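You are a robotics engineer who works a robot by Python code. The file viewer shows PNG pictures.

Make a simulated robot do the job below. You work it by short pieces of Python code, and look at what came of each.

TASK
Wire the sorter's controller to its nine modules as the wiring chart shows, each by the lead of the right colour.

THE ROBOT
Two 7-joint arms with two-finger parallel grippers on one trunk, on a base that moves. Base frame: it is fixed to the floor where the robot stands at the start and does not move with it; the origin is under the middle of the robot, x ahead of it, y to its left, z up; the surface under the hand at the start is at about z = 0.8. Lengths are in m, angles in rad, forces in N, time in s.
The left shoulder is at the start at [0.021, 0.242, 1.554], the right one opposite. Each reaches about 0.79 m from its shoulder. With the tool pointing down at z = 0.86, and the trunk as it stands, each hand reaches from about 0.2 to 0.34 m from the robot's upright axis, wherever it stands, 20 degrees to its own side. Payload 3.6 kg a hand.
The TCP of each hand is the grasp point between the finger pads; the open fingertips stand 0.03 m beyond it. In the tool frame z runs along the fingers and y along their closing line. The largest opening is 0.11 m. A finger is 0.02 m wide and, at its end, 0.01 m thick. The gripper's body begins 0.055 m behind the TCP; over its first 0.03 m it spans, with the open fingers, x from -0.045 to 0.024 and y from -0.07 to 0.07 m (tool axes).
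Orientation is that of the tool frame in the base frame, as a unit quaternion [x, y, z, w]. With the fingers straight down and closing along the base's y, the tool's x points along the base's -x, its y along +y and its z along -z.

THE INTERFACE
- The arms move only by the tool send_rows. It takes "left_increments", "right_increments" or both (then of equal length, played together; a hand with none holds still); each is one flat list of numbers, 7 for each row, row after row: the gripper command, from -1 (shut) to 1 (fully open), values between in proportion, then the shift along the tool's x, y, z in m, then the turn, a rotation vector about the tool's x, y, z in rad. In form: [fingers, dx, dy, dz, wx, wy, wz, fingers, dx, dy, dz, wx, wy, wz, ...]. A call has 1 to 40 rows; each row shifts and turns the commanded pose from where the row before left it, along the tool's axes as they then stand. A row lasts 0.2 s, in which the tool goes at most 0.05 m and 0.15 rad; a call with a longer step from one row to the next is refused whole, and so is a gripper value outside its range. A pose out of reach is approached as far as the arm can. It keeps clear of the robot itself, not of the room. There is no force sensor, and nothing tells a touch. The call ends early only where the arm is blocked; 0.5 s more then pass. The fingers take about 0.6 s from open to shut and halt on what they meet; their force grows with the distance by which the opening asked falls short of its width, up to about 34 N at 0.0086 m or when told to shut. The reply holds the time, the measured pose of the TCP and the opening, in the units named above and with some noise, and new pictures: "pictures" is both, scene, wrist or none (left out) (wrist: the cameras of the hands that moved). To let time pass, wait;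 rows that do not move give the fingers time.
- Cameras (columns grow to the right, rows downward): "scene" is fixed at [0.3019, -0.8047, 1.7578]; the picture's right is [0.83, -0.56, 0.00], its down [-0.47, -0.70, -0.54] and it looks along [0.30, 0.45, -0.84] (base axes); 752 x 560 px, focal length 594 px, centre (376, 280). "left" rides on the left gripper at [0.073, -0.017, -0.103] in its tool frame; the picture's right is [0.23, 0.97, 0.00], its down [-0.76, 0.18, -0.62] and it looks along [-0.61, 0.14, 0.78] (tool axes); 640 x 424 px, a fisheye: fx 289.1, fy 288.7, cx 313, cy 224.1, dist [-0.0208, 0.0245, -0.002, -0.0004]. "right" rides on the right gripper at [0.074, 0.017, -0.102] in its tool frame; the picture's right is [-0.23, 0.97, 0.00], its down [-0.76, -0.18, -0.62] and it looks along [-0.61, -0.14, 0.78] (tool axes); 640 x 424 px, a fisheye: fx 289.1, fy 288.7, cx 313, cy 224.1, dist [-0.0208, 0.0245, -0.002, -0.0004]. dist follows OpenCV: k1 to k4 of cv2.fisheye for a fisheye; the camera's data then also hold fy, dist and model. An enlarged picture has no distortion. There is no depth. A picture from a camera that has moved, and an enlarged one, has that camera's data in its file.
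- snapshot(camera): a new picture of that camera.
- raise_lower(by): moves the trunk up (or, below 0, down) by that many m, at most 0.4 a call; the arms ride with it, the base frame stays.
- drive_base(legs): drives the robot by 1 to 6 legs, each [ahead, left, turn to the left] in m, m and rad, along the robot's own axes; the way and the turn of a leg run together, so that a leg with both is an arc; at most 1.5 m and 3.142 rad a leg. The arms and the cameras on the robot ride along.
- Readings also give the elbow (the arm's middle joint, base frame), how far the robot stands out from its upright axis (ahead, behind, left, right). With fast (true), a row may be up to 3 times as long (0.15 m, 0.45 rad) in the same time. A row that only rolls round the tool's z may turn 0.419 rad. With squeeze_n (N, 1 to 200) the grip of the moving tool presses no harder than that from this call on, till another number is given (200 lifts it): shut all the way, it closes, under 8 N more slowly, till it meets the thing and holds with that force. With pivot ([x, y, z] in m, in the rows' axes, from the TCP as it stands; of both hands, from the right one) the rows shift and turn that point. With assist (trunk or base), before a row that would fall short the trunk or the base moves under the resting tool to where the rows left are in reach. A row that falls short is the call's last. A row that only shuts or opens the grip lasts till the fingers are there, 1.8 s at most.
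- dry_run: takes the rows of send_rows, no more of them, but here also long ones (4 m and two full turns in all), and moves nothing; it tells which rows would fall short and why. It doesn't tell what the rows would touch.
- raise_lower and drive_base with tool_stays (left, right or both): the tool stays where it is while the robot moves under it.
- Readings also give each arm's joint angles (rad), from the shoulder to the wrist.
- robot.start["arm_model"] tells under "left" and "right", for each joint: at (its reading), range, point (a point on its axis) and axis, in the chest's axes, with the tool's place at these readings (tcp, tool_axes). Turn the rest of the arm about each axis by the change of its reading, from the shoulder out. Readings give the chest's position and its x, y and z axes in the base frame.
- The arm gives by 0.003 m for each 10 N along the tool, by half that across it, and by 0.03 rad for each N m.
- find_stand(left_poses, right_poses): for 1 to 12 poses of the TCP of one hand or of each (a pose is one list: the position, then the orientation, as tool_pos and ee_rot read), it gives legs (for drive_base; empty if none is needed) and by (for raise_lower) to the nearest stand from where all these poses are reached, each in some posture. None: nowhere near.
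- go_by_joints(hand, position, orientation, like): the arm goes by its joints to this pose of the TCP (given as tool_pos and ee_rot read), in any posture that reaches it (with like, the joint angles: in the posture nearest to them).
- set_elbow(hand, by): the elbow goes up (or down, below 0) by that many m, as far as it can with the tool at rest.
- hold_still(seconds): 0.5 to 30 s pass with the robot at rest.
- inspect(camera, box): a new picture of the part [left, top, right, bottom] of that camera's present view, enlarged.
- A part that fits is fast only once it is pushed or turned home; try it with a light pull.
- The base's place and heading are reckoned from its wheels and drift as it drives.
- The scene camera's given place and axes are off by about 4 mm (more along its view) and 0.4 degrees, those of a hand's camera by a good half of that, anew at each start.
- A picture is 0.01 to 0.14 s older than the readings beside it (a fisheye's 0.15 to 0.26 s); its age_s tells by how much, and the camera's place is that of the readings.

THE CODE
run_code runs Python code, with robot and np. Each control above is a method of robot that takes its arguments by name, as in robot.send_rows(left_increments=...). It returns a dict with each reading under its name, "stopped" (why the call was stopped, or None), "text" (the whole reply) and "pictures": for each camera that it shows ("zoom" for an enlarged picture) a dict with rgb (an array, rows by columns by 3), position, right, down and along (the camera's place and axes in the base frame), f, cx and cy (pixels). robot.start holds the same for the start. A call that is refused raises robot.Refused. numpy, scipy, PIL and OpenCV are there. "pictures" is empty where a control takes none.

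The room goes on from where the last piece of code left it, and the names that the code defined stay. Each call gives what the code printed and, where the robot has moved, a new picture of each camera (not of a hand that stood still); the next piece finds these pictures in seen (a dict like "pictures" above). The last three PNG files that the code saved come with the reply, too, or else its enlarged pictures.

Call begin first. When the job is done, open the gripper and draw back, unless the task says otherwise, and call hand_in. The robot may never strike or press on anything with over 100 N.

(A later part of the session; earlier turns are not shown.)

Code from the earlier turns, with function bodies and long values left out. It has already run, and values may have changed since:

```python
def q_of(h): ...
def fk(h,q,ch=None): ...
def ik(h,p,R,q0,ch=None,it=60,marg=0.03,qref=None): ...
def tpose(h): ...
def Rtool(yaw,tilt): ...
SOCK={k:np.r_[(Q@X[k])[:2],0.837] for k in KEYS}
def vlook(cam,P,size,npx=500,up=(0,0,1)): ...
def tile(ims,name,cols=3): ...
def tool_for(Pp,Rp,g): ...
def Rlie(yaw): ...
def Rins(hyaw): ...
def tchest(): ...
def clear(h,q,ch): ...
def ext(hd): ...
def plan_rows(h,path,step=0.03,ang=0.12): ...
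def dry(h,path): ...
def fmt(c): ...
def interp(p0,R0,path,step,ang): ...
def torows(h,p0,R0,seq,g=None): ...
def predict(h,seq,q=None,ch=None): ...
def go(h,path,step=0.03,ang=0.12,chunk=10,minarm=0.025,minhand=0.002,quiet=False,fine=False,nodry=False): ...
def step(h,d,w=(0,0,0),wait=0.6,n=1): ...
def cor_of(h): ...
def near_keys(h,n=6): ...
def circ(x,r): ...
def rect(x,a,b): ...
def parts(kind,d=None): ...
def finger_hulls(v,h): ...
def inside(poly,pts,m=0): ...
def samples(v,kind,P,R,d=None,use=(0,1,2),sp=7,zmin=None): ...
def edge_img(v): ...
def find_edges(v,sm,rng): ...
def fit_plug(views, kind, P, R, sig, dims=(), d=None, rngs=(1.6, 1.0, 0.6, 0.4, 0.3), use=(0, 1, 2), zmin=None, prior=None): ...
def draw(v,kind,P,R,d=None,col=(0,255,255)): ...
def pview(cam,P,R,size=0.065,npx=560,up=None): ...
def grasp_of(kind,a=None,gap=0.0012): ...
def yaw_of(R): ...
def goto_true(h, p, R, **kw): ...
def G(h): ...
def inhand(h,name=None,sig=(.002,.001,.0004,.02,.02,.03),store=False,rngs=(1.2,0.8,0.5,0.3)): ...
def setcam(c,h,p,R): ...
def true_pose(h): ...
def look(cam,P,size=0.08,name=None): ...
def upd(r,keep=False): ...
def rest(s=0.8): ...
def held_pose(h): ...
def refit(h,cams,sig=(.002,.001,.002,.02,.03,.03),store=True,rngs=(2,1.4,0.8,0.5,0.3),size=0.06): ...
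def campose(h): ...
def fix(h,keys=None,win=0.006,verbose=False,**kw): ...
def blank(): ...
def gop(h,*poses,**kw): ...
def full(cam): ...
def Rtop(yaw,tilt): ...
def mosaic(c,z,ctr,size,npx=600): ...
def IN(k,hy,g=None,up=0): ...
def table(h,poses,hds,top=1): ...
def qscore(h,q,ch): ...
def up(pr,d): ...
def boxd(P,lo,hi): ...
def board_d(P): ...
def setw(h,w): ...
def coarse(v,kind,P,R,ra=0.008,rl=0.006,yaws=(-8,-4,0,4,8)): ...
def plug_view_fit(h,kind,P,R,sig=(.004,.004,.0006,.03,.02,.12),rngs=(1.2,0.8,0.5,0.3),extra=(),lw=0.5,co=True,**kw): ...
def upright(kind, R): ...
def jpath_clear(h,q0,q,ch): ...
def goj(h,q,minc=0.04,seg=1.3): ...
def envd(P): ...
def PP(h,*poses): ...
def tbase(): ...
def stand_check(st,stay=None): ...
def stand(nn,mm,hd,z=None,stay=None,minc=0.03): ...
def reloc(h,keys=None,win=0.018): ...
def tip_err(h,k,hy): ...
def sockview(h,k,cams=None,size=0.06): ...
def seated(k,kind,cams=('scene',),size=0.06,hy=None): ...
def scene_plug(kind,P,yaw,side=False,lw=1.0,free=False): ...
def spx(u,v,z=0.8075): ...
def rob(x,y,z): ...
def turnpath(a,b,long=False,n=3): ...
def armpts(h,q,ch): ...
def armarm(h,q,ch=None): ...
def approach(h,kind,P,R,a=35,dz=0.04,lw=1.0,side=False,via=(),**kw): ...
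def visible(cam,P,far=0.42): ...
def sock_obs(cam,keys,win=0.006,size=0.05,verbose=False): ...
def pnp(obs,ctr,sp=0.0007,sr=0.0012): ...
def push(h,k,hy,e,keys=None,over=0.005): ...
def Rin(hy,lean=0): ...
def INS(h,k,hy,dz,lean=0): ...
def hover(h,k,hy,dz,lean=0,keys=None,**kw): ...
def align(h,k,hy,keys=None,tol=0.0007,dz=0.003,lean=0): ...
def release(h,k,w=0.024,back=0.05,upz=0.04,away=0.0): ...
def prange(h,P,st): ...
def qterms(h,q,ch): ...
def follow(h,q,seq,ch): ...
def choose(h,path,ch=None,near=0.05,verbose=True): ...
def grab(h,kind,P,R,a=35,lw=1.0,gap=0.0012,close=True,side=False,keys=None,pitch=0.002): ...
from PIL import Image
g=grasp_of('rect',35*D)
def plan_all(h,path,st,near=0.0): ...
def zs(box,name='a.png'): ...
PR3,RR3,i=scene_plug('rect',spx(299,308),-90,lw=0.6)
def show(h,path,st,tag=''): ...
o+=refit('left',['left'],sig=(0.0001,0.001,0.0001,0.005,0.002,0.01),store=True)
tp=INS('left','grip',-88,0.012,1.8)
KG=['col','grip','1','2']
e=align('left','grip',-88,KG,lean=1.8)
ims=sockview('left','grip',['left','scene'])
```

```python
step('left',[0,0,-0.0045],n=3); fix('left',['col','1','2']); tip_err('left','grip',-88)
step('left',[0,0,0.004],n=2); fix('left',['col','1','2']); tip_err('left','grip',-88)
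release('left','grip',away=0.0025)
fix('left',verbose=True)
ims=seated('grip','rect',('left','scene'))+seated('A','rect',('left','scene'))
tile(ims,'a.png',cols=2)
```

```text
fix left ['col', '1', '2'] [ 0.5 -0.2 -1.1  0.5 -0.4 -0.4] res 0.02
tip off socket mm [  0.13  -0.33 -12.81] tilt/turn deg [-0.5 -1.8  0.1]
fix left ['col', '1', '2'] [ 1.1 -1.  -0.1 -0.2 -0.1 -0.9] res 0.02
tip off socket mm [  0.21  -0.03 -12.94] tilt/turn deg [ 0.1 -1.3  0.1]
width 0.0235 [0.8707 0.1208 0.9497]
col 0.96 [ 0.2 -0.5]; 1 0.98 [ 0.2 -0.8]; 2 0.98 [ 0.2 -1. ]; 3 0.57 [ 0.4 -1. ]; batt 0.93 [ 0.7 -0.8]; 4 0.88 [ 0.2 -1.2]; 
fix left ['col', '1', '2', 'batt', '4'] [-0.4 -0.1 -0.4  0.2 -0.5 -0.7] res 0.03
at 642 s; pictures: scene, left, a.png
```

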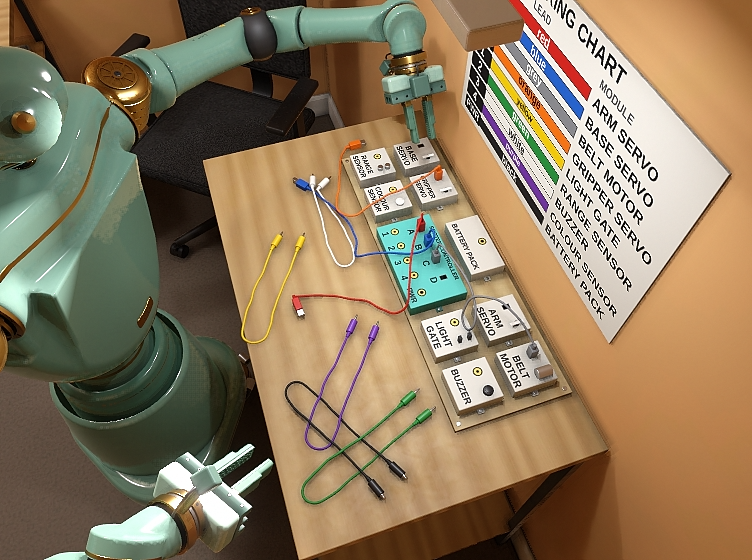

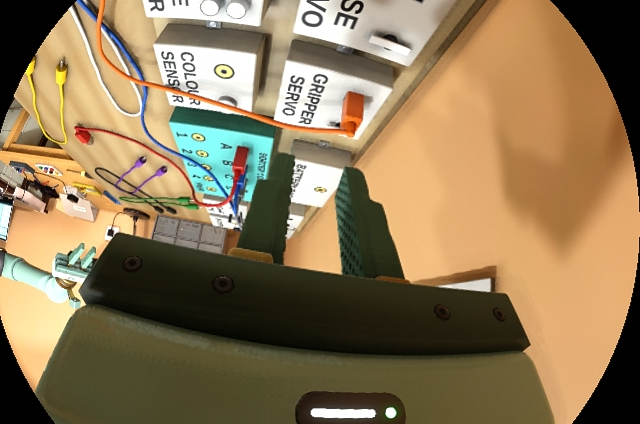

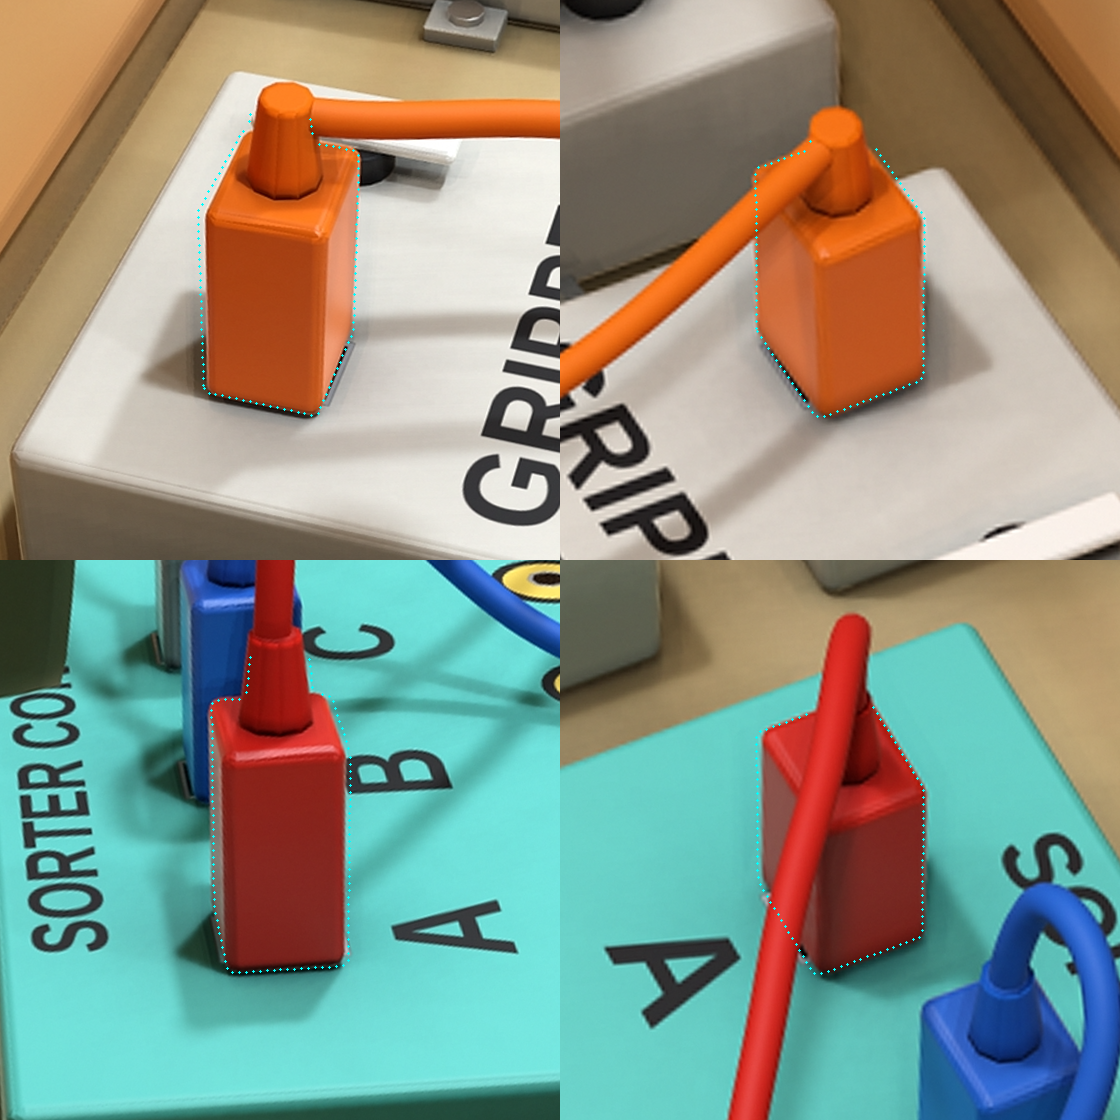

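```python
PO1,RO1,i1=scene_plug('rect',spx(360,143.5),0,lw=0.6)
_,_,i2=scene_plug('rect',spx(360,143.5),0,lw=0.6,side=True)
tile([i1,i2],'a.png',cols=2)
pk=tool_for(PO1,Rlie(yaw_of(RO1)),g); insD=IN('D',90,g)
hds=[-45,-30,-15,0,15,30]
for h in ['left','right']:
    print('pick'); table(h,[pk,up(pk,0.06)],hds)
    print('ins'); table(h,[insD,up(insD,0.06)],hds)
```

```text
plug [0.7826 0.2535 0.8076] yaw 2.1 pitch -0.2 roll -2.3 res 0.057
plug [0.7828 0.2536 0.8076] yaw -1.7 pitch 3.6 roll 85.5 res 0.060
pick
   left [('+', [0.13, -0.32, -45.0, 1.12], 1.43), ('-', [0.13, -0.28, -45.0, 1.2], 1.43)]
   left [('+', [0.14, -0.32, -30.0, 1.06], 1.43), ('-', [0.14, -0.32, -30.0, 1.06], 1.43)]
   left [('+', [0.16, -0.32, -15.0, 1.06], 1.43), ('-', [0.16, -0.32, -15.0, 1.06], 1.43)]
   left [('+', [0.21, -0.32, 0.0, 1.06], 1.43), ('-', [0.21, -0.32, 0.0, 1.06], 1.43)]
   left [('+', [0.16, -0.32, 15.0, 1.12], 1.43), ('-', [0.16, -0.24, 15.0, 1.06], 1.43)]
   left [('+', [0.14, -0.24, 30.0, 1.06], 1.43), ('-', [0.14, -0.16, 30.0, 1.06], 1.43)]
ins
   left [('+', [0.05, -0.32, -45.0, 1.06], 1.97), ('-', [0.1, -0.32, -45.0, 1.2], 1.97)]
   left [('+', [0.14, -0.28, -30.0, 1.2], 1.38), ('-', [0.14, -0.32, -30.0, 1.2], 1.43)]
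   left [('+', [0.15, -0.28, -15.0, 1.06], 1.37), ('-', [0.16, -0.32, -15.0, 1.2], 1.01)]
   left [('+', [0.21, -0.32, 0.0, 1.12], 1.35), ('-', [0.21, -0.28, 0.0, 1.06], 0.5)]
   left [('+', [0.16, -0.32, 15.0, 1.06], -9.0), ('-', [0.16, -0.32, 15.0, 1.06], -9.0)]
   left [('+', [0.14, -0.32, 30.0, 1.06], -9.0), ('-', [0.14, -0.32, 30.0, 1.06], -9.0)]
pick
   right [('+', [0.13, -0.32, -45.0, 1.06], -9.0), ('-', [0.13, -0.32, -45.0, 1.06], -9.0)]
   right [('+', [0.14, -0.32, -30.0, 1.06], -9.0), ('-', [0.14, -0.32, -30.0, 1.06], -9.0)]
   right [('+', [0.16, 0.12, -15.0, 1.06], -0.71), ('-', [0.16, 0.12, -15.0, 1.06], -0.71)]
   right [('+', [0.21, 0.12, 0.0, 1.12], 0.89), ('-', [0.21, 0.12, 0.0, 1.06], 1.03)]
   right [('+', [0.16, 0.12, 15.0, 1.2], 1.39), ('-', [0.16, 0.08, 15.0, 1.06], 1.43)]
   right [('+', [0.14, 0.04, 30.0, 1.2], 1.43), ('-', [0.14, -0.04, 30.0, 1.06], 1.43)]
ins
   right [('+', [0.13, -0.32, -45.0, 1.06], -9.0), ('-', [0.13, -0.32, -45.0, 1.06], -9.0)]
   right [('+', [0.14, -0.32, -30.0, 1.06], -9.0), ('-', [0.14, -0.32, -30.0, 1.06], -9.0)]
   right [('+', [0.16, -0.32, -15.0, 1.06], -9.0), ('-', [0.16, -0.32, -15.0, 1.06], -9.0)]
   right [('+', [0.21, -0.2, 0.0, 1.06], 1.97), ('-', [0.21, -0.12, 0.0, 1.12], 1.97)]
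   right [('+', [0.16, -0.28, 15.0, 1.06], 1.97), ('-', [0.16, -0.2, 15.0, 1.12], 1.97)]
   right [('+', [0.14, -0.32, 30.0, 1.06], 1.97), ('-', [0.14, -0.32, 30.0, 1.12], 1.97)]
at 642 s; pictures: a.png
```

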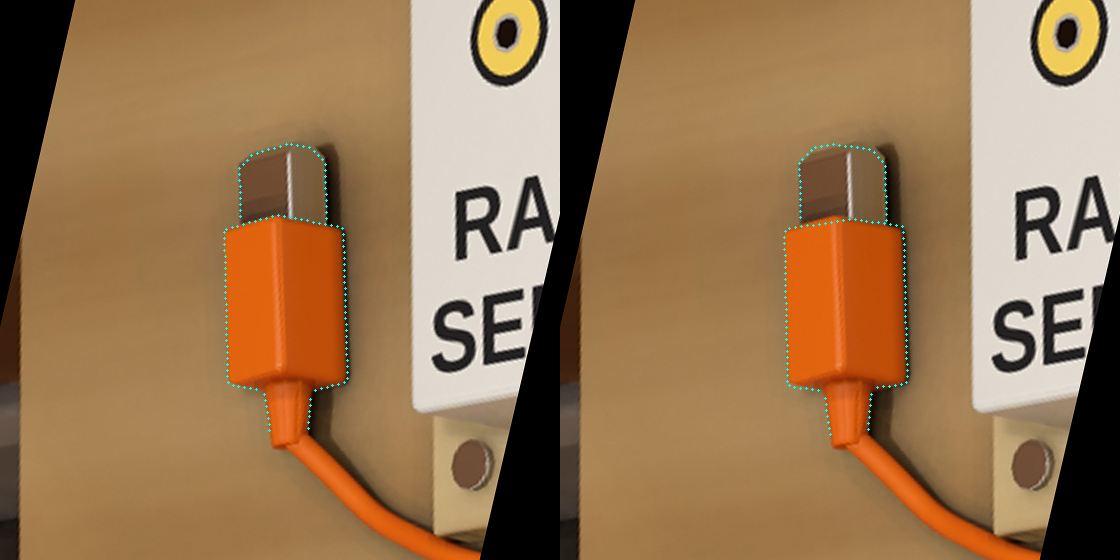

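```python
mid=tool_for(np.array([0.76,0.05,0.97]),Rlie(-70),g); end=tool_for(np.array([0.77,-0.12,0.95]),Rins(90),g)
pO=[up(pk,0.05),pk,up(pk,0.12),mid,end,IN('D',90,g,up=0.03),insD]
pkr=tool_for(PR3,Rlie(yaw_of(RR3)),g); midr=tool_for(np.array([0.68,-0.18,0.96]),Rlie(-88),g); endr=tool_for(np.array([0.80,-0.25,0.95]),Rin(-88,1.8),g); insa=tool_for(SOCK['arm'],Rin(-88,1.8),g)
pR=[up(pkr,0.04),pkr,up(pkr,0.06),midr]+turnpath(midr,endr,False,4)+[up(insa,0.04),insa]
for st in [(0.137,-0.28,-30,1.15),(0.137,-0.32,-30,1.15),(0.125,-0.25,-42,1.15),(0.125,-0.18,-42,1.15)]:
    show('left',pO,st,'orange')
    show('left',pR,st,'red')
```

```text
(0.137, -0.28, -30, 1.15) orange 54
    (0.13, 'lim', 0.8) [ 2.74  1.12  2.01  1.52  1.74  1.01 -2.85] [ 1.88 -0.25  2.3   1.15  0.07  1.19 -1.7 ]
    (0.24, 'lim', 0.8) [ 1.58  0.72  2.06  1.52  0.05 -1.79  1.72] [ 1.15 -0.24  0.83  1.15 -0.7  -2.08  2.1 ]
(0.137, -0.28, -30, 1.15) red 39
    (0.68, 'lim', 0.11) [-0.66  0.48  0.81  2.23 -1.87  1.62 -1.71] [ 1.09  0.62 -0.25  0.8  -2.55  1.8   1.31]
    (-1, 'fail', 0.63) [ 2.52  0.88  2.32  2.23 -1.61 -1.2   0.04] [ 2.55  0.18  2.54  1.89 -1.4  -1.16  2.97]
(0.137, -0.32, -30, 1.15) orange 65
    (0.09, 'lim', 0.8) [ 2.78  1.21  1.95  1.35  1.6   0.99 -2.7 ] [ 1.81 -0.27  2.11  1.24  0.31  1.15 -1.88]
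    (0.46, 'lim', 0.45) [ 1.54  0.85  2.09  1.35 -0.01 -1.74  1.73] [ 1.1  -0.19  0.81  1.24 -0.65 -2.08  2.01]
(0.137, -0.32, -30, 1.15) red 36
    (0.95, 'lim', 0.11) [-0.77  0.53  0.89  2.14 -1.73  1.6  -1.83] [ 1.12  0.8  -0.57  0.8  -2.16  1.67  1.34]
    (-1, 'fail', 0.63) [ 2.63  0.95  2.18  2.14 -1.75 -1.23  0.13] [ 2.61  0.32  2.52  1.86 -1.57 -1.11  2.97]
(0.125, -0.25, -42, 1.15) orange 51
    (-1, 'fail', 0.35) [ 2.83  1.21  1.64  1.53  1.75  1.24 -2.82] [ 2.94  1.    1.58  1.47  0.85  1.69 -2.97]
    (0.59, 'lim', 0.8) [ 1.81  1.07  2.09  1.53 -0.17 -1.7   1.5 ] [ 1.15 -0.15  1.02  1.3  -0.81 -2.01  1.97]
(0.125, -0.25, -42, 1.15) red 35
    (0.63, 'lim', 0.11) [-0.75  0.25  1.    2.25 -1.87  1.68 -1.79] [ 0.82  0.81  0.01  0.99 -2.53  1.84  1.37]
    (-1, 'fail', 0.67) [ 2.84  1.05  1.92  2.25 -1.67 -1.18 -0.01] [ 2.58  0.24  2.33  1.98 -1.22 -1.2   2.97]
(0.125, -0.18, -42, 1.15) orange 44
    (-1, 'fail', 0.25) [ 2.12  0.96  2.05  1.79  1.95  1.59 -2.87] [ 2.94  0.88  1.63  1.84  1.36  1.37 -2.97]
    (0.34, 'lim', 0.8) [ 1.71  0.81  2.11  1.79  0.06 -1.84  1.58] [ 1.21 -0.18  0.98  1.12 -0.79 -2.1   2.21]
(0.125, -0.18, -42, 1.15) red 38
    (0.23, 'lim', 0.11) [-0.73  0.34  0.8   2.39 -1.93  1.41 -1.49] [ 0.94  0.7  -0.1   0.94 -2.58  1.77  1.47]
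    (-1, 'fail', 0.67) [ 2.51  0.93  2.31  2.39 -1.34 -1.21 -0.15] [ 2.61  0.26  2.54  1.98 -1.29 -0.93  2.97]
at 642 s; pictures: none, as the robot has not moved
```

```python
mid=tool_for(np.array([0.76,0.10,0.98]),Rlie(30),g); end=tool_for(np.array([0.76,-0.08,0.96]),Rins(90),g)
for st in [(0.137,0.0,30,1.12),(0.137,0.05,30,1.12),(0.137,0.10,30,1.15),(0.137,-0.04,30,1.08)]:
  for long in (False,True):
    show('right',[up(pk,0.05),pk,up(pk,0.12),mid]+turnpath(mid,end,long,4)+[tool_for(np.array([0.77,-0.16,0.88]),Rins(90),g),IN('D',90,g,up=0.03),insD],st,long)
```

```text
(0.137, 0.0, 30, 1.12) False 31
    (0.1, 'lim', 0.26) [ 1.93  0.   -2.29  1.34 -2.64  1.5   1.7 ] [ 2.14  1.34 -2.35  1.34 -1.04  1.17  1.39]
    (0.81, 'lim', 0.26) [ 1.58  0.17 -1.73  1.34  1.07 -1.86 -0.73] [ 1.58  1.39 -1.64  1.34  2.57 -1.28 -0.97]
(0.137, 0.0, 30, 1.12) True 31
    (-1, 'fail', 0.26) [ 1.99 -0.05 -2.39  1.34 -2.53  1.41  1.79] [ 2.6   0.91 -2.54  2.26 -2.83  1.05  1.3 ]
    (-1, 'fail', 0.48) [ 1.99 -0.05 -2.39  1.34  1.42 -1.41 -0.55] [ 2.45  1.44 -2.54  2.13  0.04 -0.06 -2.97]
(0.137, 0.05, 30, 1.12) False 26
    (-1, 'fail', 0.26) [ 2.05  0.07 -2.43  1.56 -2.62  1.44  1.88] [ 2.53  0.98 -2.49  2.32 -2.83  1.12  1.41]
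    (0.54, 'lim', 0.26) [ 1.59  0.33 -1.74  1.56  1.08 -1.93 -0.66] [ 1.65  1.44 -1.75  1.25  2.67 -1.36 -1.09]
(0.137, 0.05, 30, 1.12) True 26
    (-1, 'fail', 0.22) [ 2.05  0.07 -2.43  1.56 -2.62  1.44  1.88] [ 2.53  0.98 -2.49  2.32 -2.83  1.12  1.41]
    (-1, 'fail', 0.59) [ 2.05  0.07 -2.43  1.56  1.35 -1.44 -0.43] [ 2.74  1.74 -2.54  1.97 -1.16  0.84 -2.97]
(0.137, 0.1, 30, 1.15) False 27
    (-1, 'fail', 0.61) [ 1.31  0.47 -1.5   1.67  2.71  1.97  1.07] [0.6  0.69 0.31 1.96 2.83 2.83 0.32]
    (0.46, 'lim', 0.26) [ 0.85  0.3  -0.86  1.67  0.41 -1.96 -1.28] [ 0.49  1.17 -0.1   1.05  2.32 -1.85 -0.92]
(0.137, 0.1, 30, 1.15) True 27
    (-1, 'fail', 0.44) [ 1.31  0.47 -1.5   1.67  2.71  1.97  1.07] [ 0.72 -0.08  0.88  2.18  2.83  2.59 -2.97]
    (-1, 'fail', 0.56) [ 1.94  0.23 -2.4   1.67  1.19 -1.52 -0.37] [ 2.69  1.88 -2.54  1.91 -1.11  0.86 -2.97]
(0.137, -0.04, 30, 1.08) False 32
    (0.55, 'lim', 0.26) [ 2.   -0.07 -2.22  1.23 -2.58  1.54  1.58] [ 2.1   1.37 -2.1   1.47 -1.25  1.24  1.6 ]
    (0.98, 'lim', 0.26) [ 1.74  0.05 -1.78  1.23  1.21 -1.84 -0.75] [ 1.76  1.4  -1.68  1.47  2.51 -1.31 -0.78]
(0.137, -0.04, 30, 1.08) True 32
    (-1, 'fail', 0.3) [ 2.1  -0.17 -2.43  1.23 -2.32  1.36  1.71] [ 2.68  0.87 -2.54  2.26 -2.83  1.    1.13]
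    (-1, 'fail', 0.48) [ 2.1  -0.17 -2.43  1.23  1.59 -1.36 -0.66] [ 2.58  1.32 -2.54  2.18  0.24 -0.18 -2.97]
at 642 s; pictures: none, as the robot has not moved
```

```python
p,R=tpose('left')
go('left',[(np.array([0.78,0.12,0.98]),R),(np.array([0.64,0.05,1.02]),R)])
print(tpose('right')[0])
st=(0.137,-0.04,30,1.10)
print(stand_check(st))
stand(*st)
print(tpose('left')[0],tpose('right')[0])
```

```text
left err mm [0.4 2.8 1.7] deg [ 0.19 -0.23 -0.26] q [ 1.31  1.39 -0.73  2.29 -1.79  1.53  2.56] {'hand': 0.153, 'arm': 0.153, 'wall': 0.274, 'body': 0.243, 'lim': 0.227, 'elbow': 2.286}
[ 0.4064 -0.4331  0.9678]
{'left': (True, {'hand': 0.182, 'arm': 0.127, 'wall': 0.307, 'body': 0.243, 'lim': 0.227, 'elbow': 2.286, 'tip': 0.158}), 'right': (True, {'hand': 0.137, 'arm': 0.201, 'wall': 0.223, 'body': 0.277, 'lim': 0.415, 'elbow': 2.098, 'tip': 0.096})}
{'left': (True, {'hand': 0.182, 'arm': 0.127, 'wall': 0.307, 'body': 0.243, 'lim': 0.227, 'elbow': 2.286, 'tip': 0.158}), 'right': (True, {'hand': 0.137, 'arm': 0.201, 'wall': 0.223, 'body': 0.277, 'lim': 0.415, 'elbow': 2.098, 'tip': 0.096})}
stand [ 0.138 -0.039 29.653  1.103] {'left': ([1.31, 1.39, -0.73, 2.29, -1.79, 1.53, 2.56], {'hand': 0.286, 'arm': 0.144, 'wall': 0.621, 'body': 0.243, 'lim': 0.227, 'elbow': 2.286}), 'right': ([0.82, 1.47, -0.6, 2.1, -1.29, 0.97, -1.03], {'hand': 0.126, 'arm': 0.195, 'wall': 0.215, 'body': 0.277, 'lim': 0.415, 'elbow': 2.098})}
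[0.3829 0.4018 1.0208] [ 0.6823 -0.047   0.9673]
at 649 s; pictures: scene, right, left
```

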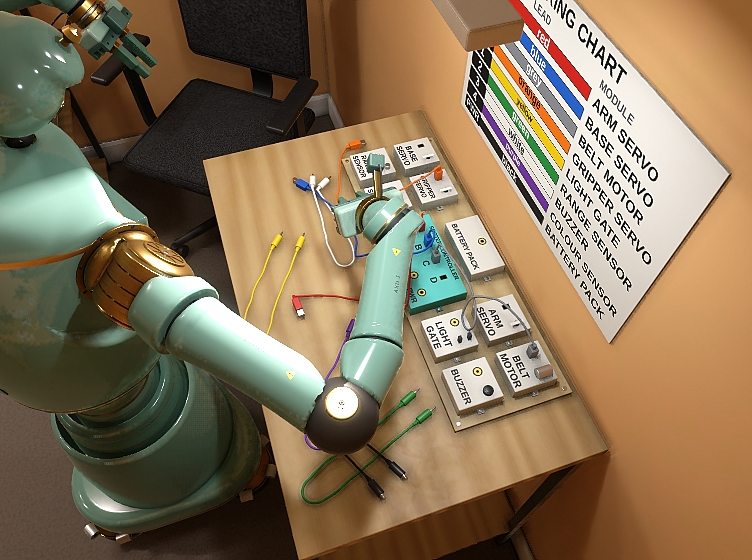

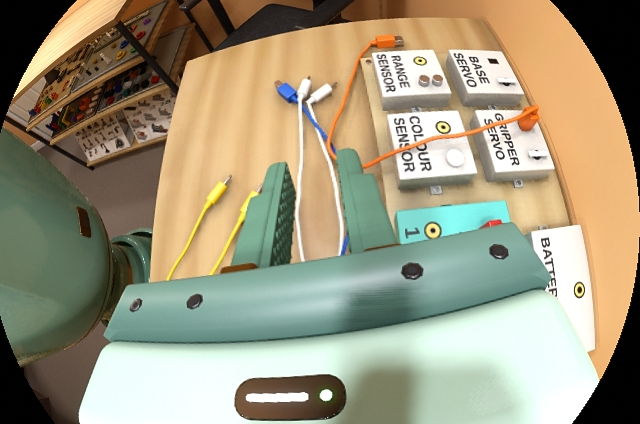

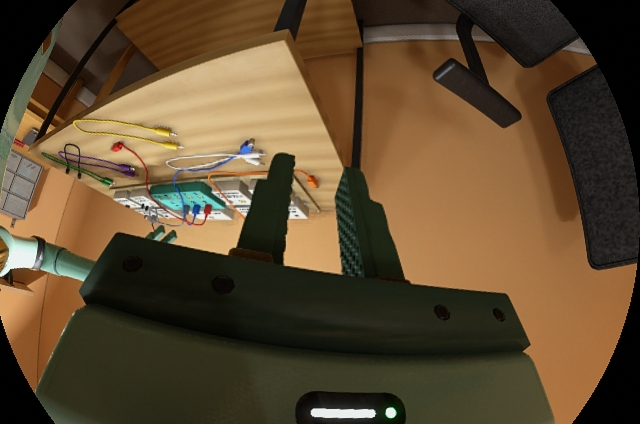

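```python
reloc('right',['rng','col','base','1'])
setw('right',0.029)
path=[up(pk,0.11),pk,up(pk,0.12),mid]+turnpath(mid,end,False,4)+[tool_for(np.array([0.77,-0.16,0.88]),Rins(90),g),IN('D',90,g,up=0.03),insD]
o=plan_all('right',path,tbase())
for x in o[:8]: print(x[1],np.round(x[2],2),np.round(x[3],2),fmt(jpath_clear('right',q_of('right'),x[2],tchest())))
```

```text
rng 0.97 [ 1.6 -6.6]; col 0.96 [ 0.3 -6.1]; base 0.99 [ 1.4 -7.8]; 1 0.93 [-0.9 -5.4]; 
reloc [ 1.   4.   0.5  1.3  0.3 13.4] res 0.03
stand [ 0.139 -0.042 30.422  1.103]
(1.01, 'lim', 0.29) [ 1.79  0.06 -1.76  1.24  1.28 -1.88 -0.78] [ 1.71  1.38 -1.72  1.44  2.51 -1.24 -0.85] {'hand': 0.052, 'arm': 0.098, 'wall': 0.174, 'body': 0.149, 'lim': 0.417, 'elbow': 1.236, 'tip': 0.046}
(1.01, 'lim', 0.29) [ 1.71  0.07 -1.64  1.24  1.21 -1.94 -0.81] [ 1.56  1.38 -1.54  1.44  2.48 -1.27 -0.82] {'hand': 0.051, 'arm': 0.098, 'wall': 0.172, 'body': 0.149, 'lim': 0.417, 'elbow': 1.236, 'tip': 0.045}
(1.01, 'lim', 0.29) [ 1.64  0.07 -1.53  1.24  1.13 -2.   -0.85] [ 1.41  1.38 -1.36  1.44  2.45 -1.3  -0.79] {'hand': 0.052, 'arm': 0.097, 'wall': 0.17, 'body': 0.149, 'lim': 0.417, 'elbow': 1.236, 'tip': 0.035}
(1.01, 'lim', 0.29) [ 1.57  0.06 -1.42  1.24  1.04 -2.04 -0.89] [ 1.25  1.37 -1.16  1.44  2.41 -1.34 -0.76] {'hand': 0.054, 'arm': 0.096, 'wall': 0.169, 'body': 0.147, 'lim': 0.417, 'elbow': 1.236, 'tip': 0.024}
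(1.01, 'lim', 0.29) [ 1.5   0.05 -1.3   1.24  0.95 -2.08 -0.95] [ 1.07  1.34 -0.93  1.44  2.37 -1.4  -0.72] {'hand': 0.056, 'arm': 0.096, 'wall': 0.167, 'body': 0.144, 'lim': 0.417, 'elbow': 1.236, 'tip': 0.015}
(1.01, 'lim', 0.29) [ 1.43  0.02 -1.19  1.24  0.85 -2.1  -1.01] [ 0.85  1.29 -0.63  1.44  2.31 -1.5  -0.65] {'hand': 0.059, 'arm': 0.092, 'wall': 0.166, 'body': 0.14, 'lim': 0.417, 'elbow': 1.236, 'tip': 0.007}
(1.01, 'lim', 0.29) [ 1.36 -0.01 -1.08  1.24  0.74 -2.11 -1.09] [ 0.67  1.16 -0.28  1.44  2.22 -1.69 -0.54] {'hand': 0.061, 'arm': 0.082, 'wall': 0.166, 'body': 0.134, 'lim': 0.396, 'elbow': 1.236, 'tip': 0.001}
(1.01, 'lim', 0.17) [ 1.3  -0.04 -0.98  1.24  0.62 -2.11 -1.17] [ 0.61  1.   -0.03  1.44  2.14 -1.94 -0.41] {'hand': 0.064, 'arm': 0.072, 'wall': 0.165, 'body': 0.127, 'lim': 0.358, 'elbow': 1.236, 'tip': -0.003}
at 649 s; pictures: scene, right, 2026_zoom.png, 2027_zoom.png, 2028_zoom.png
```

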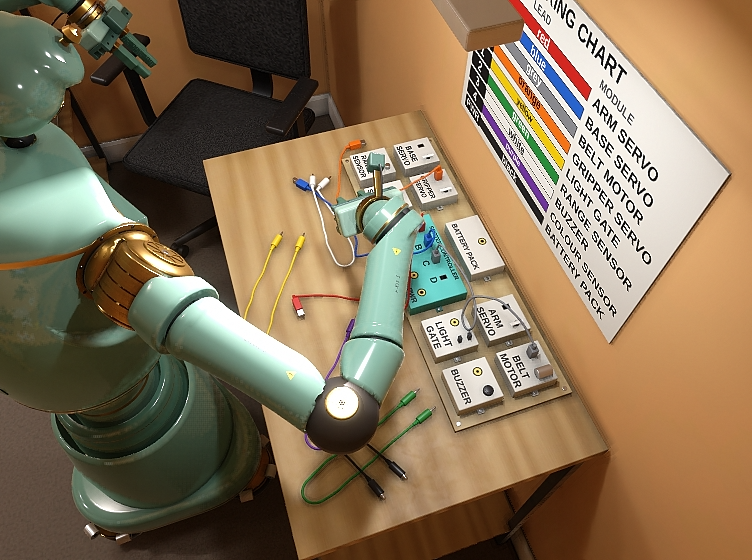

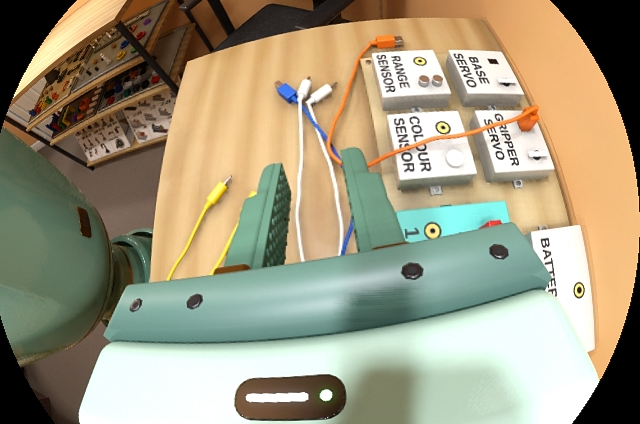

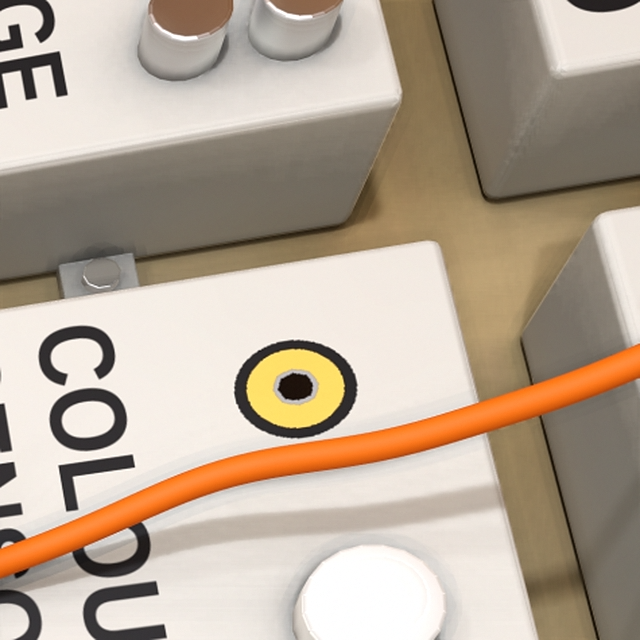

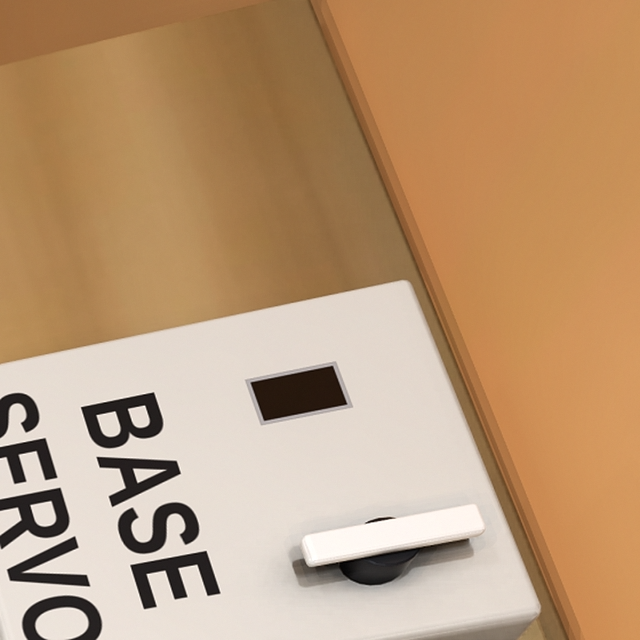

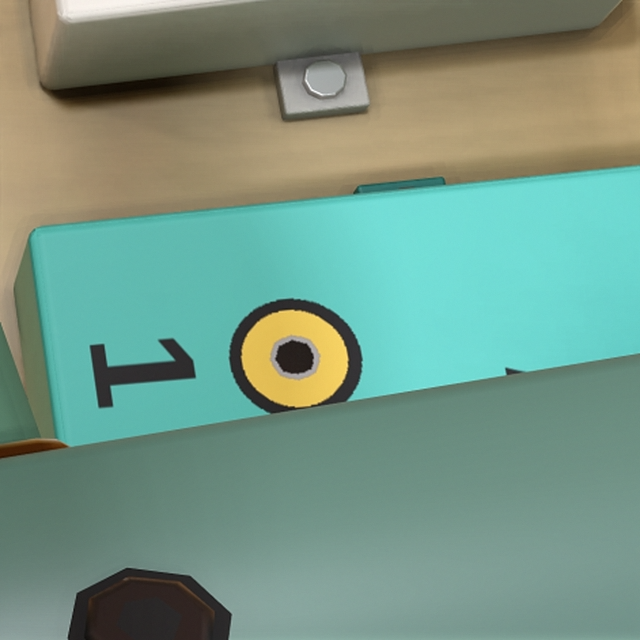

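```python
goj('right',o[0][2])
Pq,Rq,ims=approach('right','rect',PO1,RO1,lw=0.6)
tile(ims,'a.png',cols=1)
```

```text
Traceback (most recent call last):
  File "code158", line 1, in <module>
    goj('right',o[0][2])
    ~~~^^^^^^^^^^^^^^^^^
  File "code64", line 15, in goj
    if np.abs(q_of(h)-qq).max()>0.6: raise RuntimeError('other posture %s %s'%(q_of(h),qq))
                                     ^^^^^^^^^^^^^^^^^^^^^^^^^^^^^^^^^^^^^^^^^^^^^^^^^^^^^^
RuntimeError: other posture [ 1.599  1.066 -1.58   1.813 -1.473 -0.286  0.429] [ 1.1444  0.9953 -0.9836  1.8093 -0.4385  0.0228 -0.9475]
at 651 s; pictures: scene, right
```

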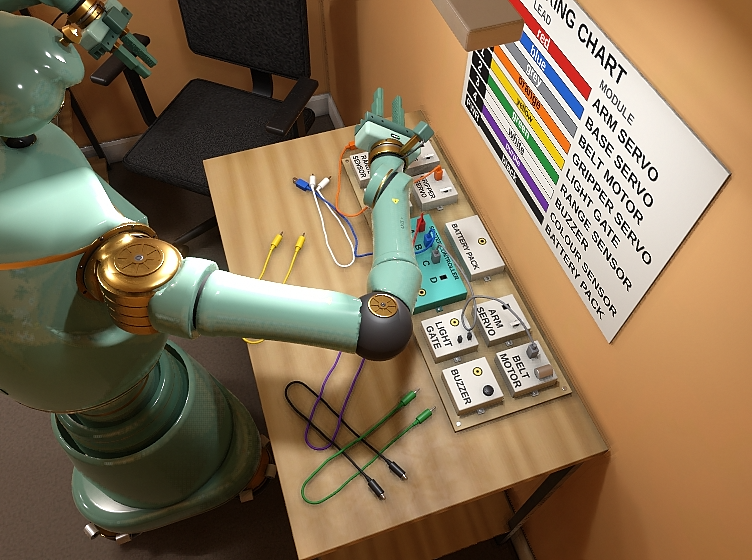

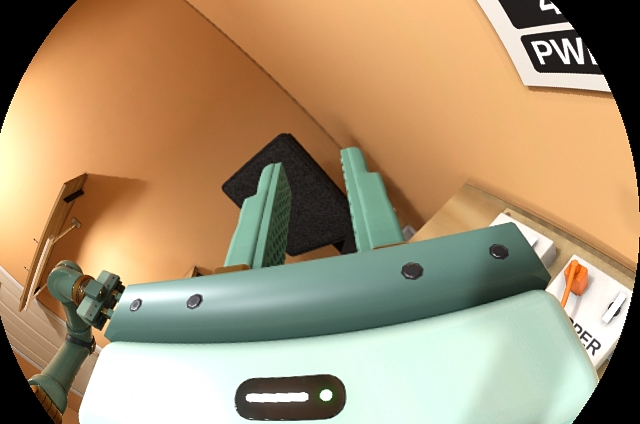

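```python
qt=o[0][2]
print(fmt(jpath_clear('right',q_of('right'),qt,tchest())))
for t in np.linspace(0,1,7): print(np.round(fk('right',q_of('right')+(qt-q_of('right'))*t,tchest())[0],2),end=' ')
goj('right',qt)
```

```text
{'hand': 0.092, 'arm': 0.104, 'wall': 0.174, 'body': 0.149, 'lim': 0.461, 'elbow': 1.236, 'tip': 0.032}
[0.79 0.11 1.03] [0.81 0.15 1.06] [0.84 0.18 1.06] [0.86 0.21 1.04] [0.85 0.23 1.  ] [0.82 0.25 0.96] [0.76 0.26 0.92] Traceback (most recent call last):
  File "code159", line 4, in <module>
    goj('right',qt)
    ~~~^^^^^^^^^^^^
  File "code64", line 9, in goj
    if min(m['hand'],m['arm'],m['wall'],m['tip'])<minc: raise RuntimeError('joint path clearance %s'%fmt(m))
                                                        ^^^^^^^^^^^^^^^^^^^^^^^^^^^^^^^^^^^^^^^^^^^^^^^^^^^^
RuntimeError: joint path clearance {'hand': 0.092, 'arm': 0.104, 'wall': 0.174, 'body': 0.149, 'lim': 0.461, 'elbow': 1.236, 'tip': 0.032}
at 651 s; pictures: none, as the robot has not moved
```

```python
qm=(q_of('right')+qt)/2; qm[3]+=0.3
print(fmt(jpath_clear('right',q_of('right'),qm,tchest())),fmt(jpath_clear('right',qm,qt,tchest())),fk('right',qm,tchest())[0])
goj('right',qm,seg=1.6); goj('right',qt,seg=1.6)
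Pq,Rq,ims=approach('right','rect',PO1,RO1,lw=0.6)
tile(ims,'a.png',cols=1)
```

```text
{'hand': 0.104, 'arm': 0.105, 'wall': 0.175, 'body': 0.218, 'lim': 0.689, 'elbow': 1.813, 'tip': 0.115} {'hand': 0.098, 'arm': 0.166, 'wall': 0.238, 'body': 0.149, 'lim': 0.461, 'elbow': 1.236, 'tip': 0.05} [0.7357 0.2509 1.0457]
right by joints [ 1.77  0.56 -1.76  1.83 -0.08 -1.11 -0.09] off 0.09 {'hand': 0.104, 'arm': 0.105, 'wall': 0.175, 'body': 0.218, 'lim': 0.689, 'elbow': 1.813, 'tip': 0.115}
right by joints [ 1.78  0.06 -1.75  1.24  1.27 -1.88 -0.78] off 0.01 {'hand': 0.099, 'arm': 0.167, 'wall': 0.238, 'body': 0.149, 'lim': 0.461, 'elbow': 1.236, 'tip': 0.049}
right err mm [ 1.5  2.  -0.9] deg [ 0.34 -0.04 -0.15] q [ 1.7   0.04 -1.82  1.22  1.17 -1.81 -0.7 ] {'hand': 0.058, 'arm': 0.127, 'wall': 0.289, 'body': 0.145, 'lim': 0.445, 'elbow': 1.22}
fix right ['rng', 'col', 'base'] [-0.5  1.6 -0.3  1.5 -1.1 -1.5] res 0.03
plug [0.7826 0.2537 0.8077] yaw 2.5 pitch -0.5 roll -0.4 res 0.034
at 657 s; pictures: scene, right, a.png
```

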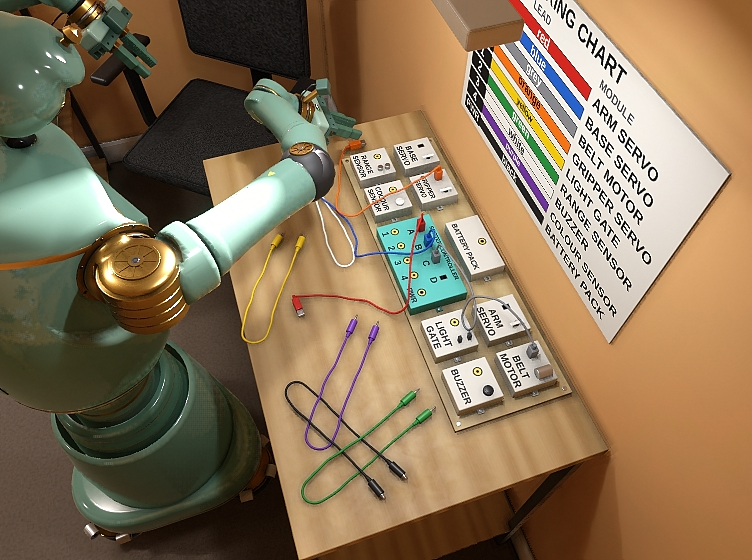

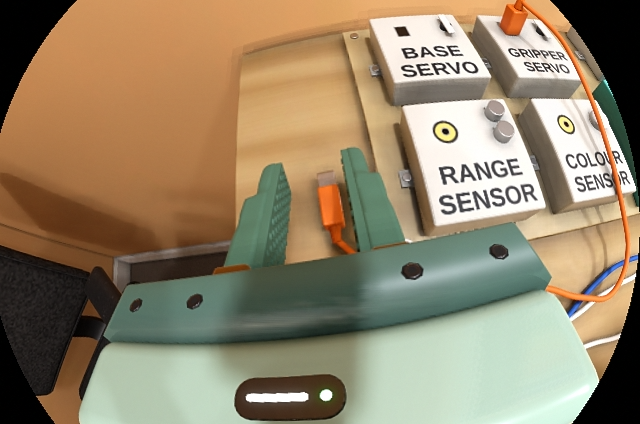

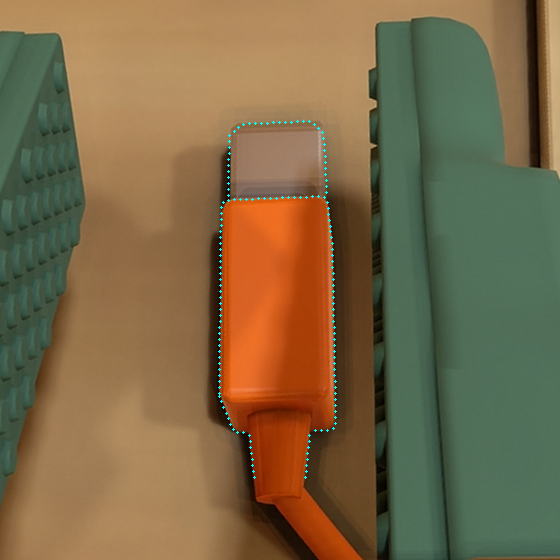

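```python
ims=grab('right','rect',Pq,Rq,lw=0.6)
tile(ims,'a.png',cols=2)
cur=tpose('right'); gr=G('right')
mid=tool_for(np.array([0.76,0.10,0.98]),Rlie(30),gr); end=tool_for(np.array([0.76,-0.08,0.96]),Rins(90),gr)
pth=[up(cur,0.12),mid]+turnpath(mid,end,False,4)
print(predict('right',interp(*cur,pth,.04,.15))); print(dry('right',pth))
```

```text
fix right ['rng'] [-0.1  1.6 -0.7  0.1  0.1  0.1] res 0.01
plug [0.7826 0.2532 0.8077] yaw 2.3 pitch -0.0 roll -0.1 res 0.024
right err mm [-0.6 -1.6 -0.8] deg [-0.18  0.09  0.3 ] q [ 1.63  0.03 -1.86  1.17  1.1  -1.75 -0.7 ] {'hand': 0.024, 'arm': 0.087, 'wall': 0.295, 'body': 0.142, 'lim': 0.429, 'elbow': 1.173}
fix right ['rng'] [ 0.5  1.4 -0.2  0.   0.   0.2] res 0.01
off target mm [0.9 0.6 0.8]
fix right ['rng'] [-0.7  0.9 -1.3  0.2  0.1 -0. ] res 0.01
plug [0.7823 0.2541 0.8077] yaw 2.1 pitch -0.0 roll 0.0 res 0.029
width 0.0117 in tool [ 0.0042 -0.0006  0.0385] nominal [0.0032 0.     0.0378] axis [0.576  0.0071 0.8174] nominal [0.5736 0.     0.8192]
(True, array([ 1.9712,  1.4091, -1.5872,  1.8161,  2.4105, -1.4321, -0.2705]), {'hand': 0.059, 'arm': 0.126, 'wall': 0.149, 'body': 0.147, 'lim': 0.304, 'elbow': 1.244})
every row is in reach
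at 662 s; pictures: scene, right, a.png
```

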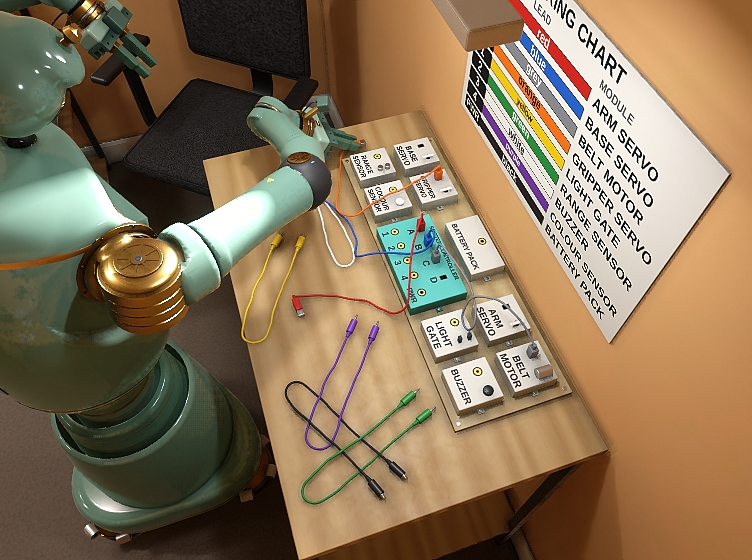

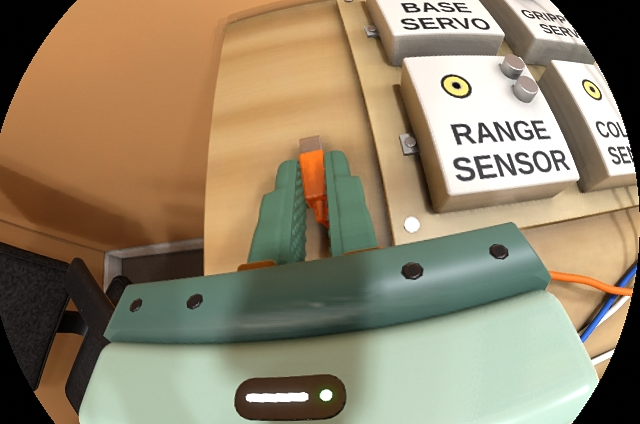

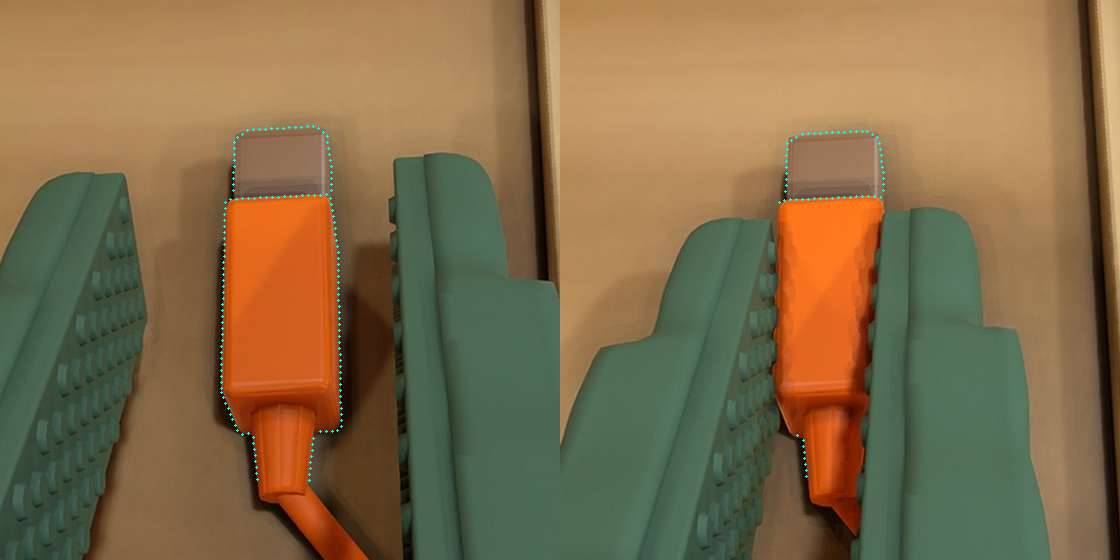

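```python
mid=tool_for(np.array([0.74,0.12,1.0]),Rlie(30),gr); end=tool_for(np.array([0.72,-0.13,0.98]),Rins(90),gr)
pth=[up(cur,0.12),mid]+turnpath(mid,end,False,4)
print(predict('right',interp(*cur,pth,.04,.15)))
go('right',pth[:2]); rest(0.5); zs([280,60,520,280],'a.png')
go('right',pth[2:]); rest()
v=vlook('left',np.array([0.78,-0.03,0.88]),0.4,700); Image.fromarray(v['rgb']).save('b.png')
```

```text
(True, array([ 2.0415,  1.5992, -1.5602,  1.9573,  2.496 , -1.5635, -0.2247]), {'hand': 0.059, 'arm': 0.126, 'wall': 0.189, 'body': 0.147, 'lim': 0.29, 'elbow': 1.244})
right err mm [-1.3 -2.2 -1.3] deg [ 0.15 -0.47 -0.27] q [ 1.98  0.8  -1.65  2.22  1.25 -1.72 -1.1 ] {'hand': 0.168, 'arm': 0.247, 'wall': 0.244, 'body': 0.182, 'lim': 0.289, 'elbow': 2.224}
right err mm [ 1.1 -0.1  1.2] deg [-0.12  0.29  0.25] q [ 2.    1.59 -1.52  1.95  2.5  -1.57 -0.22] {'hand': 0.18, 'arm': 0.24, 'wall': 0.188, 'body': 0.278, 'lim': 0.357, 'elbow': 1.948}
at 673 s; pictures: scene, right, a.png, b.png
```

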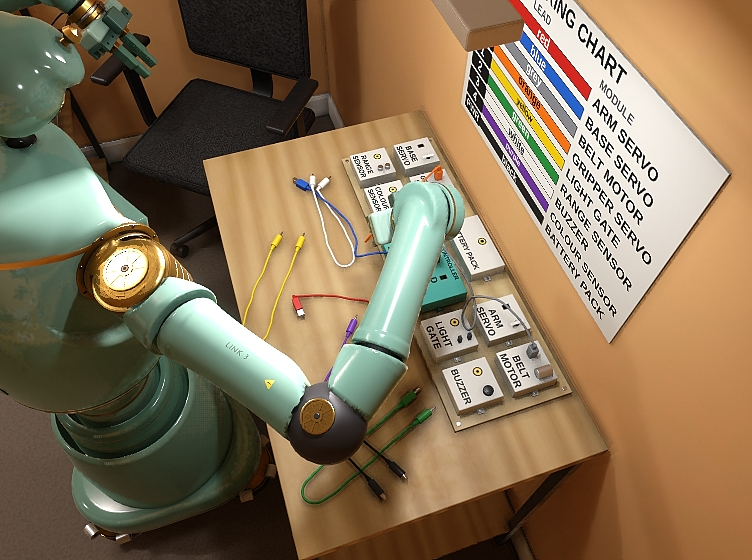

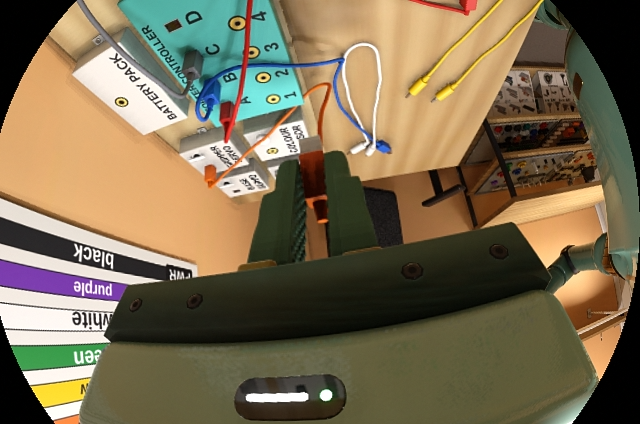

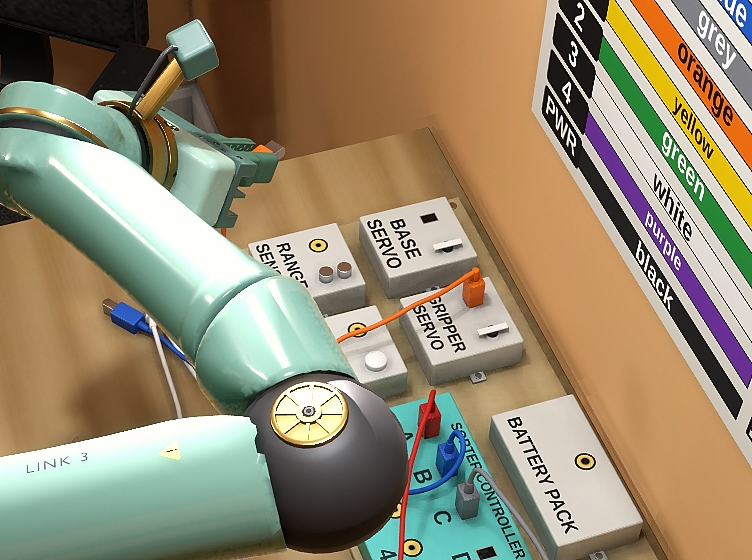

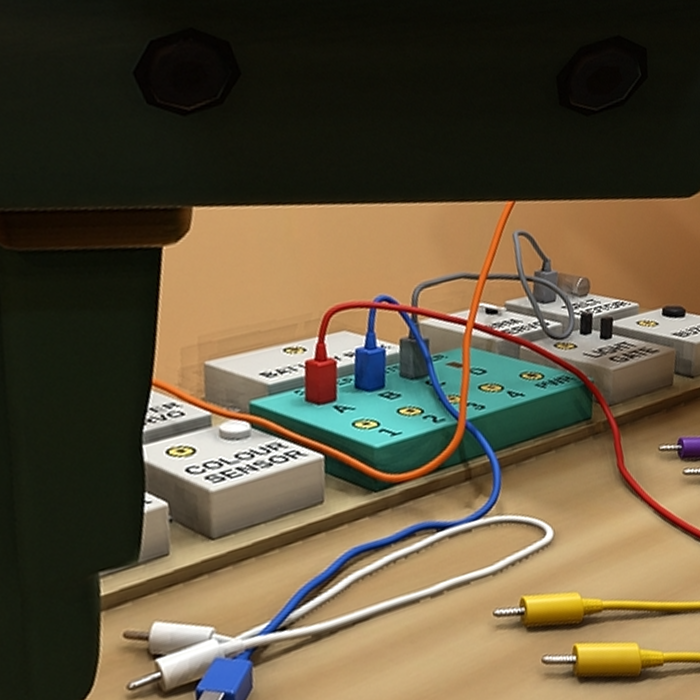

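```python
cur=tpose('left'); tg=(np.array([0.48,0.30,1.08]),Rtool(-48,68))
print(predict('left',interp(*cur,[tg],.04,.15))); 
go('left',tg); rest(); fix('left',['rng','col','base','1','batt'],verbose=True)
v=vlook('left',np.array([0.80,-0.05,0.90]),0.42,800); Image.fromarray(v['rgb']).save('b.png')
cur=tpose('right'); pth=PP('right',((0.78,-0.14,1.10),Rins(90)),((0.875,-0.14,1.10),Rins(90)),((0.875,-0.16,0.95),Rins(90)))
print(predict('right',interp(*cur,pth,.04,.15))); print(dry('right',pth))
```

```text
(True, array([ 1.2233,  0.9793, -0.6553,  2.1407, -1.5191,  1.1263,  2.4432]), {'hand': 0.241, 'arm': 0.142, 'wall': 0.546, 'body': 0.222, 'lim': 0.246, 'elbow': 2.141})
left err mm [ 1.2 -0.8 -0.7] deg [-0.01  0.05  0.19] q [ 1.21  0.97 -0.64  2.14 -1.54  1.14  2.45] {'hand': 0.241, 'arm': 0.151, 'wall': 0.546, 'body': 0.221, 'lim': 0.37, 'elbow': 2.143}
rng 0.97 [ 0.2 -1.8]; col 0.96 [ 0.5 -1.9]; base 0.98 [-0.6 -1.5]; 1 0.97 [ 0.7 -2.3]; batt 0.9 [ 0.5 -1.9]; 
fix left ['rng', 'col', 'base', '1', 'batt'] [-0.7  1.7 -0.3  1.3 -1.9 -0.3] res 0.07
(True, array([ 1.7893,  1.2371, -1.3923,  1.1438,  2.5878, -1.7415, -0.6066]), {'hand': 0.026, 'arm': 0.151, 'wall': 0.034, 'body': 0.263, 'lim': 0.098, 'elbow': 0.906})
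every row is in reach
at 675 s; pictures: scene, left, b.png
```

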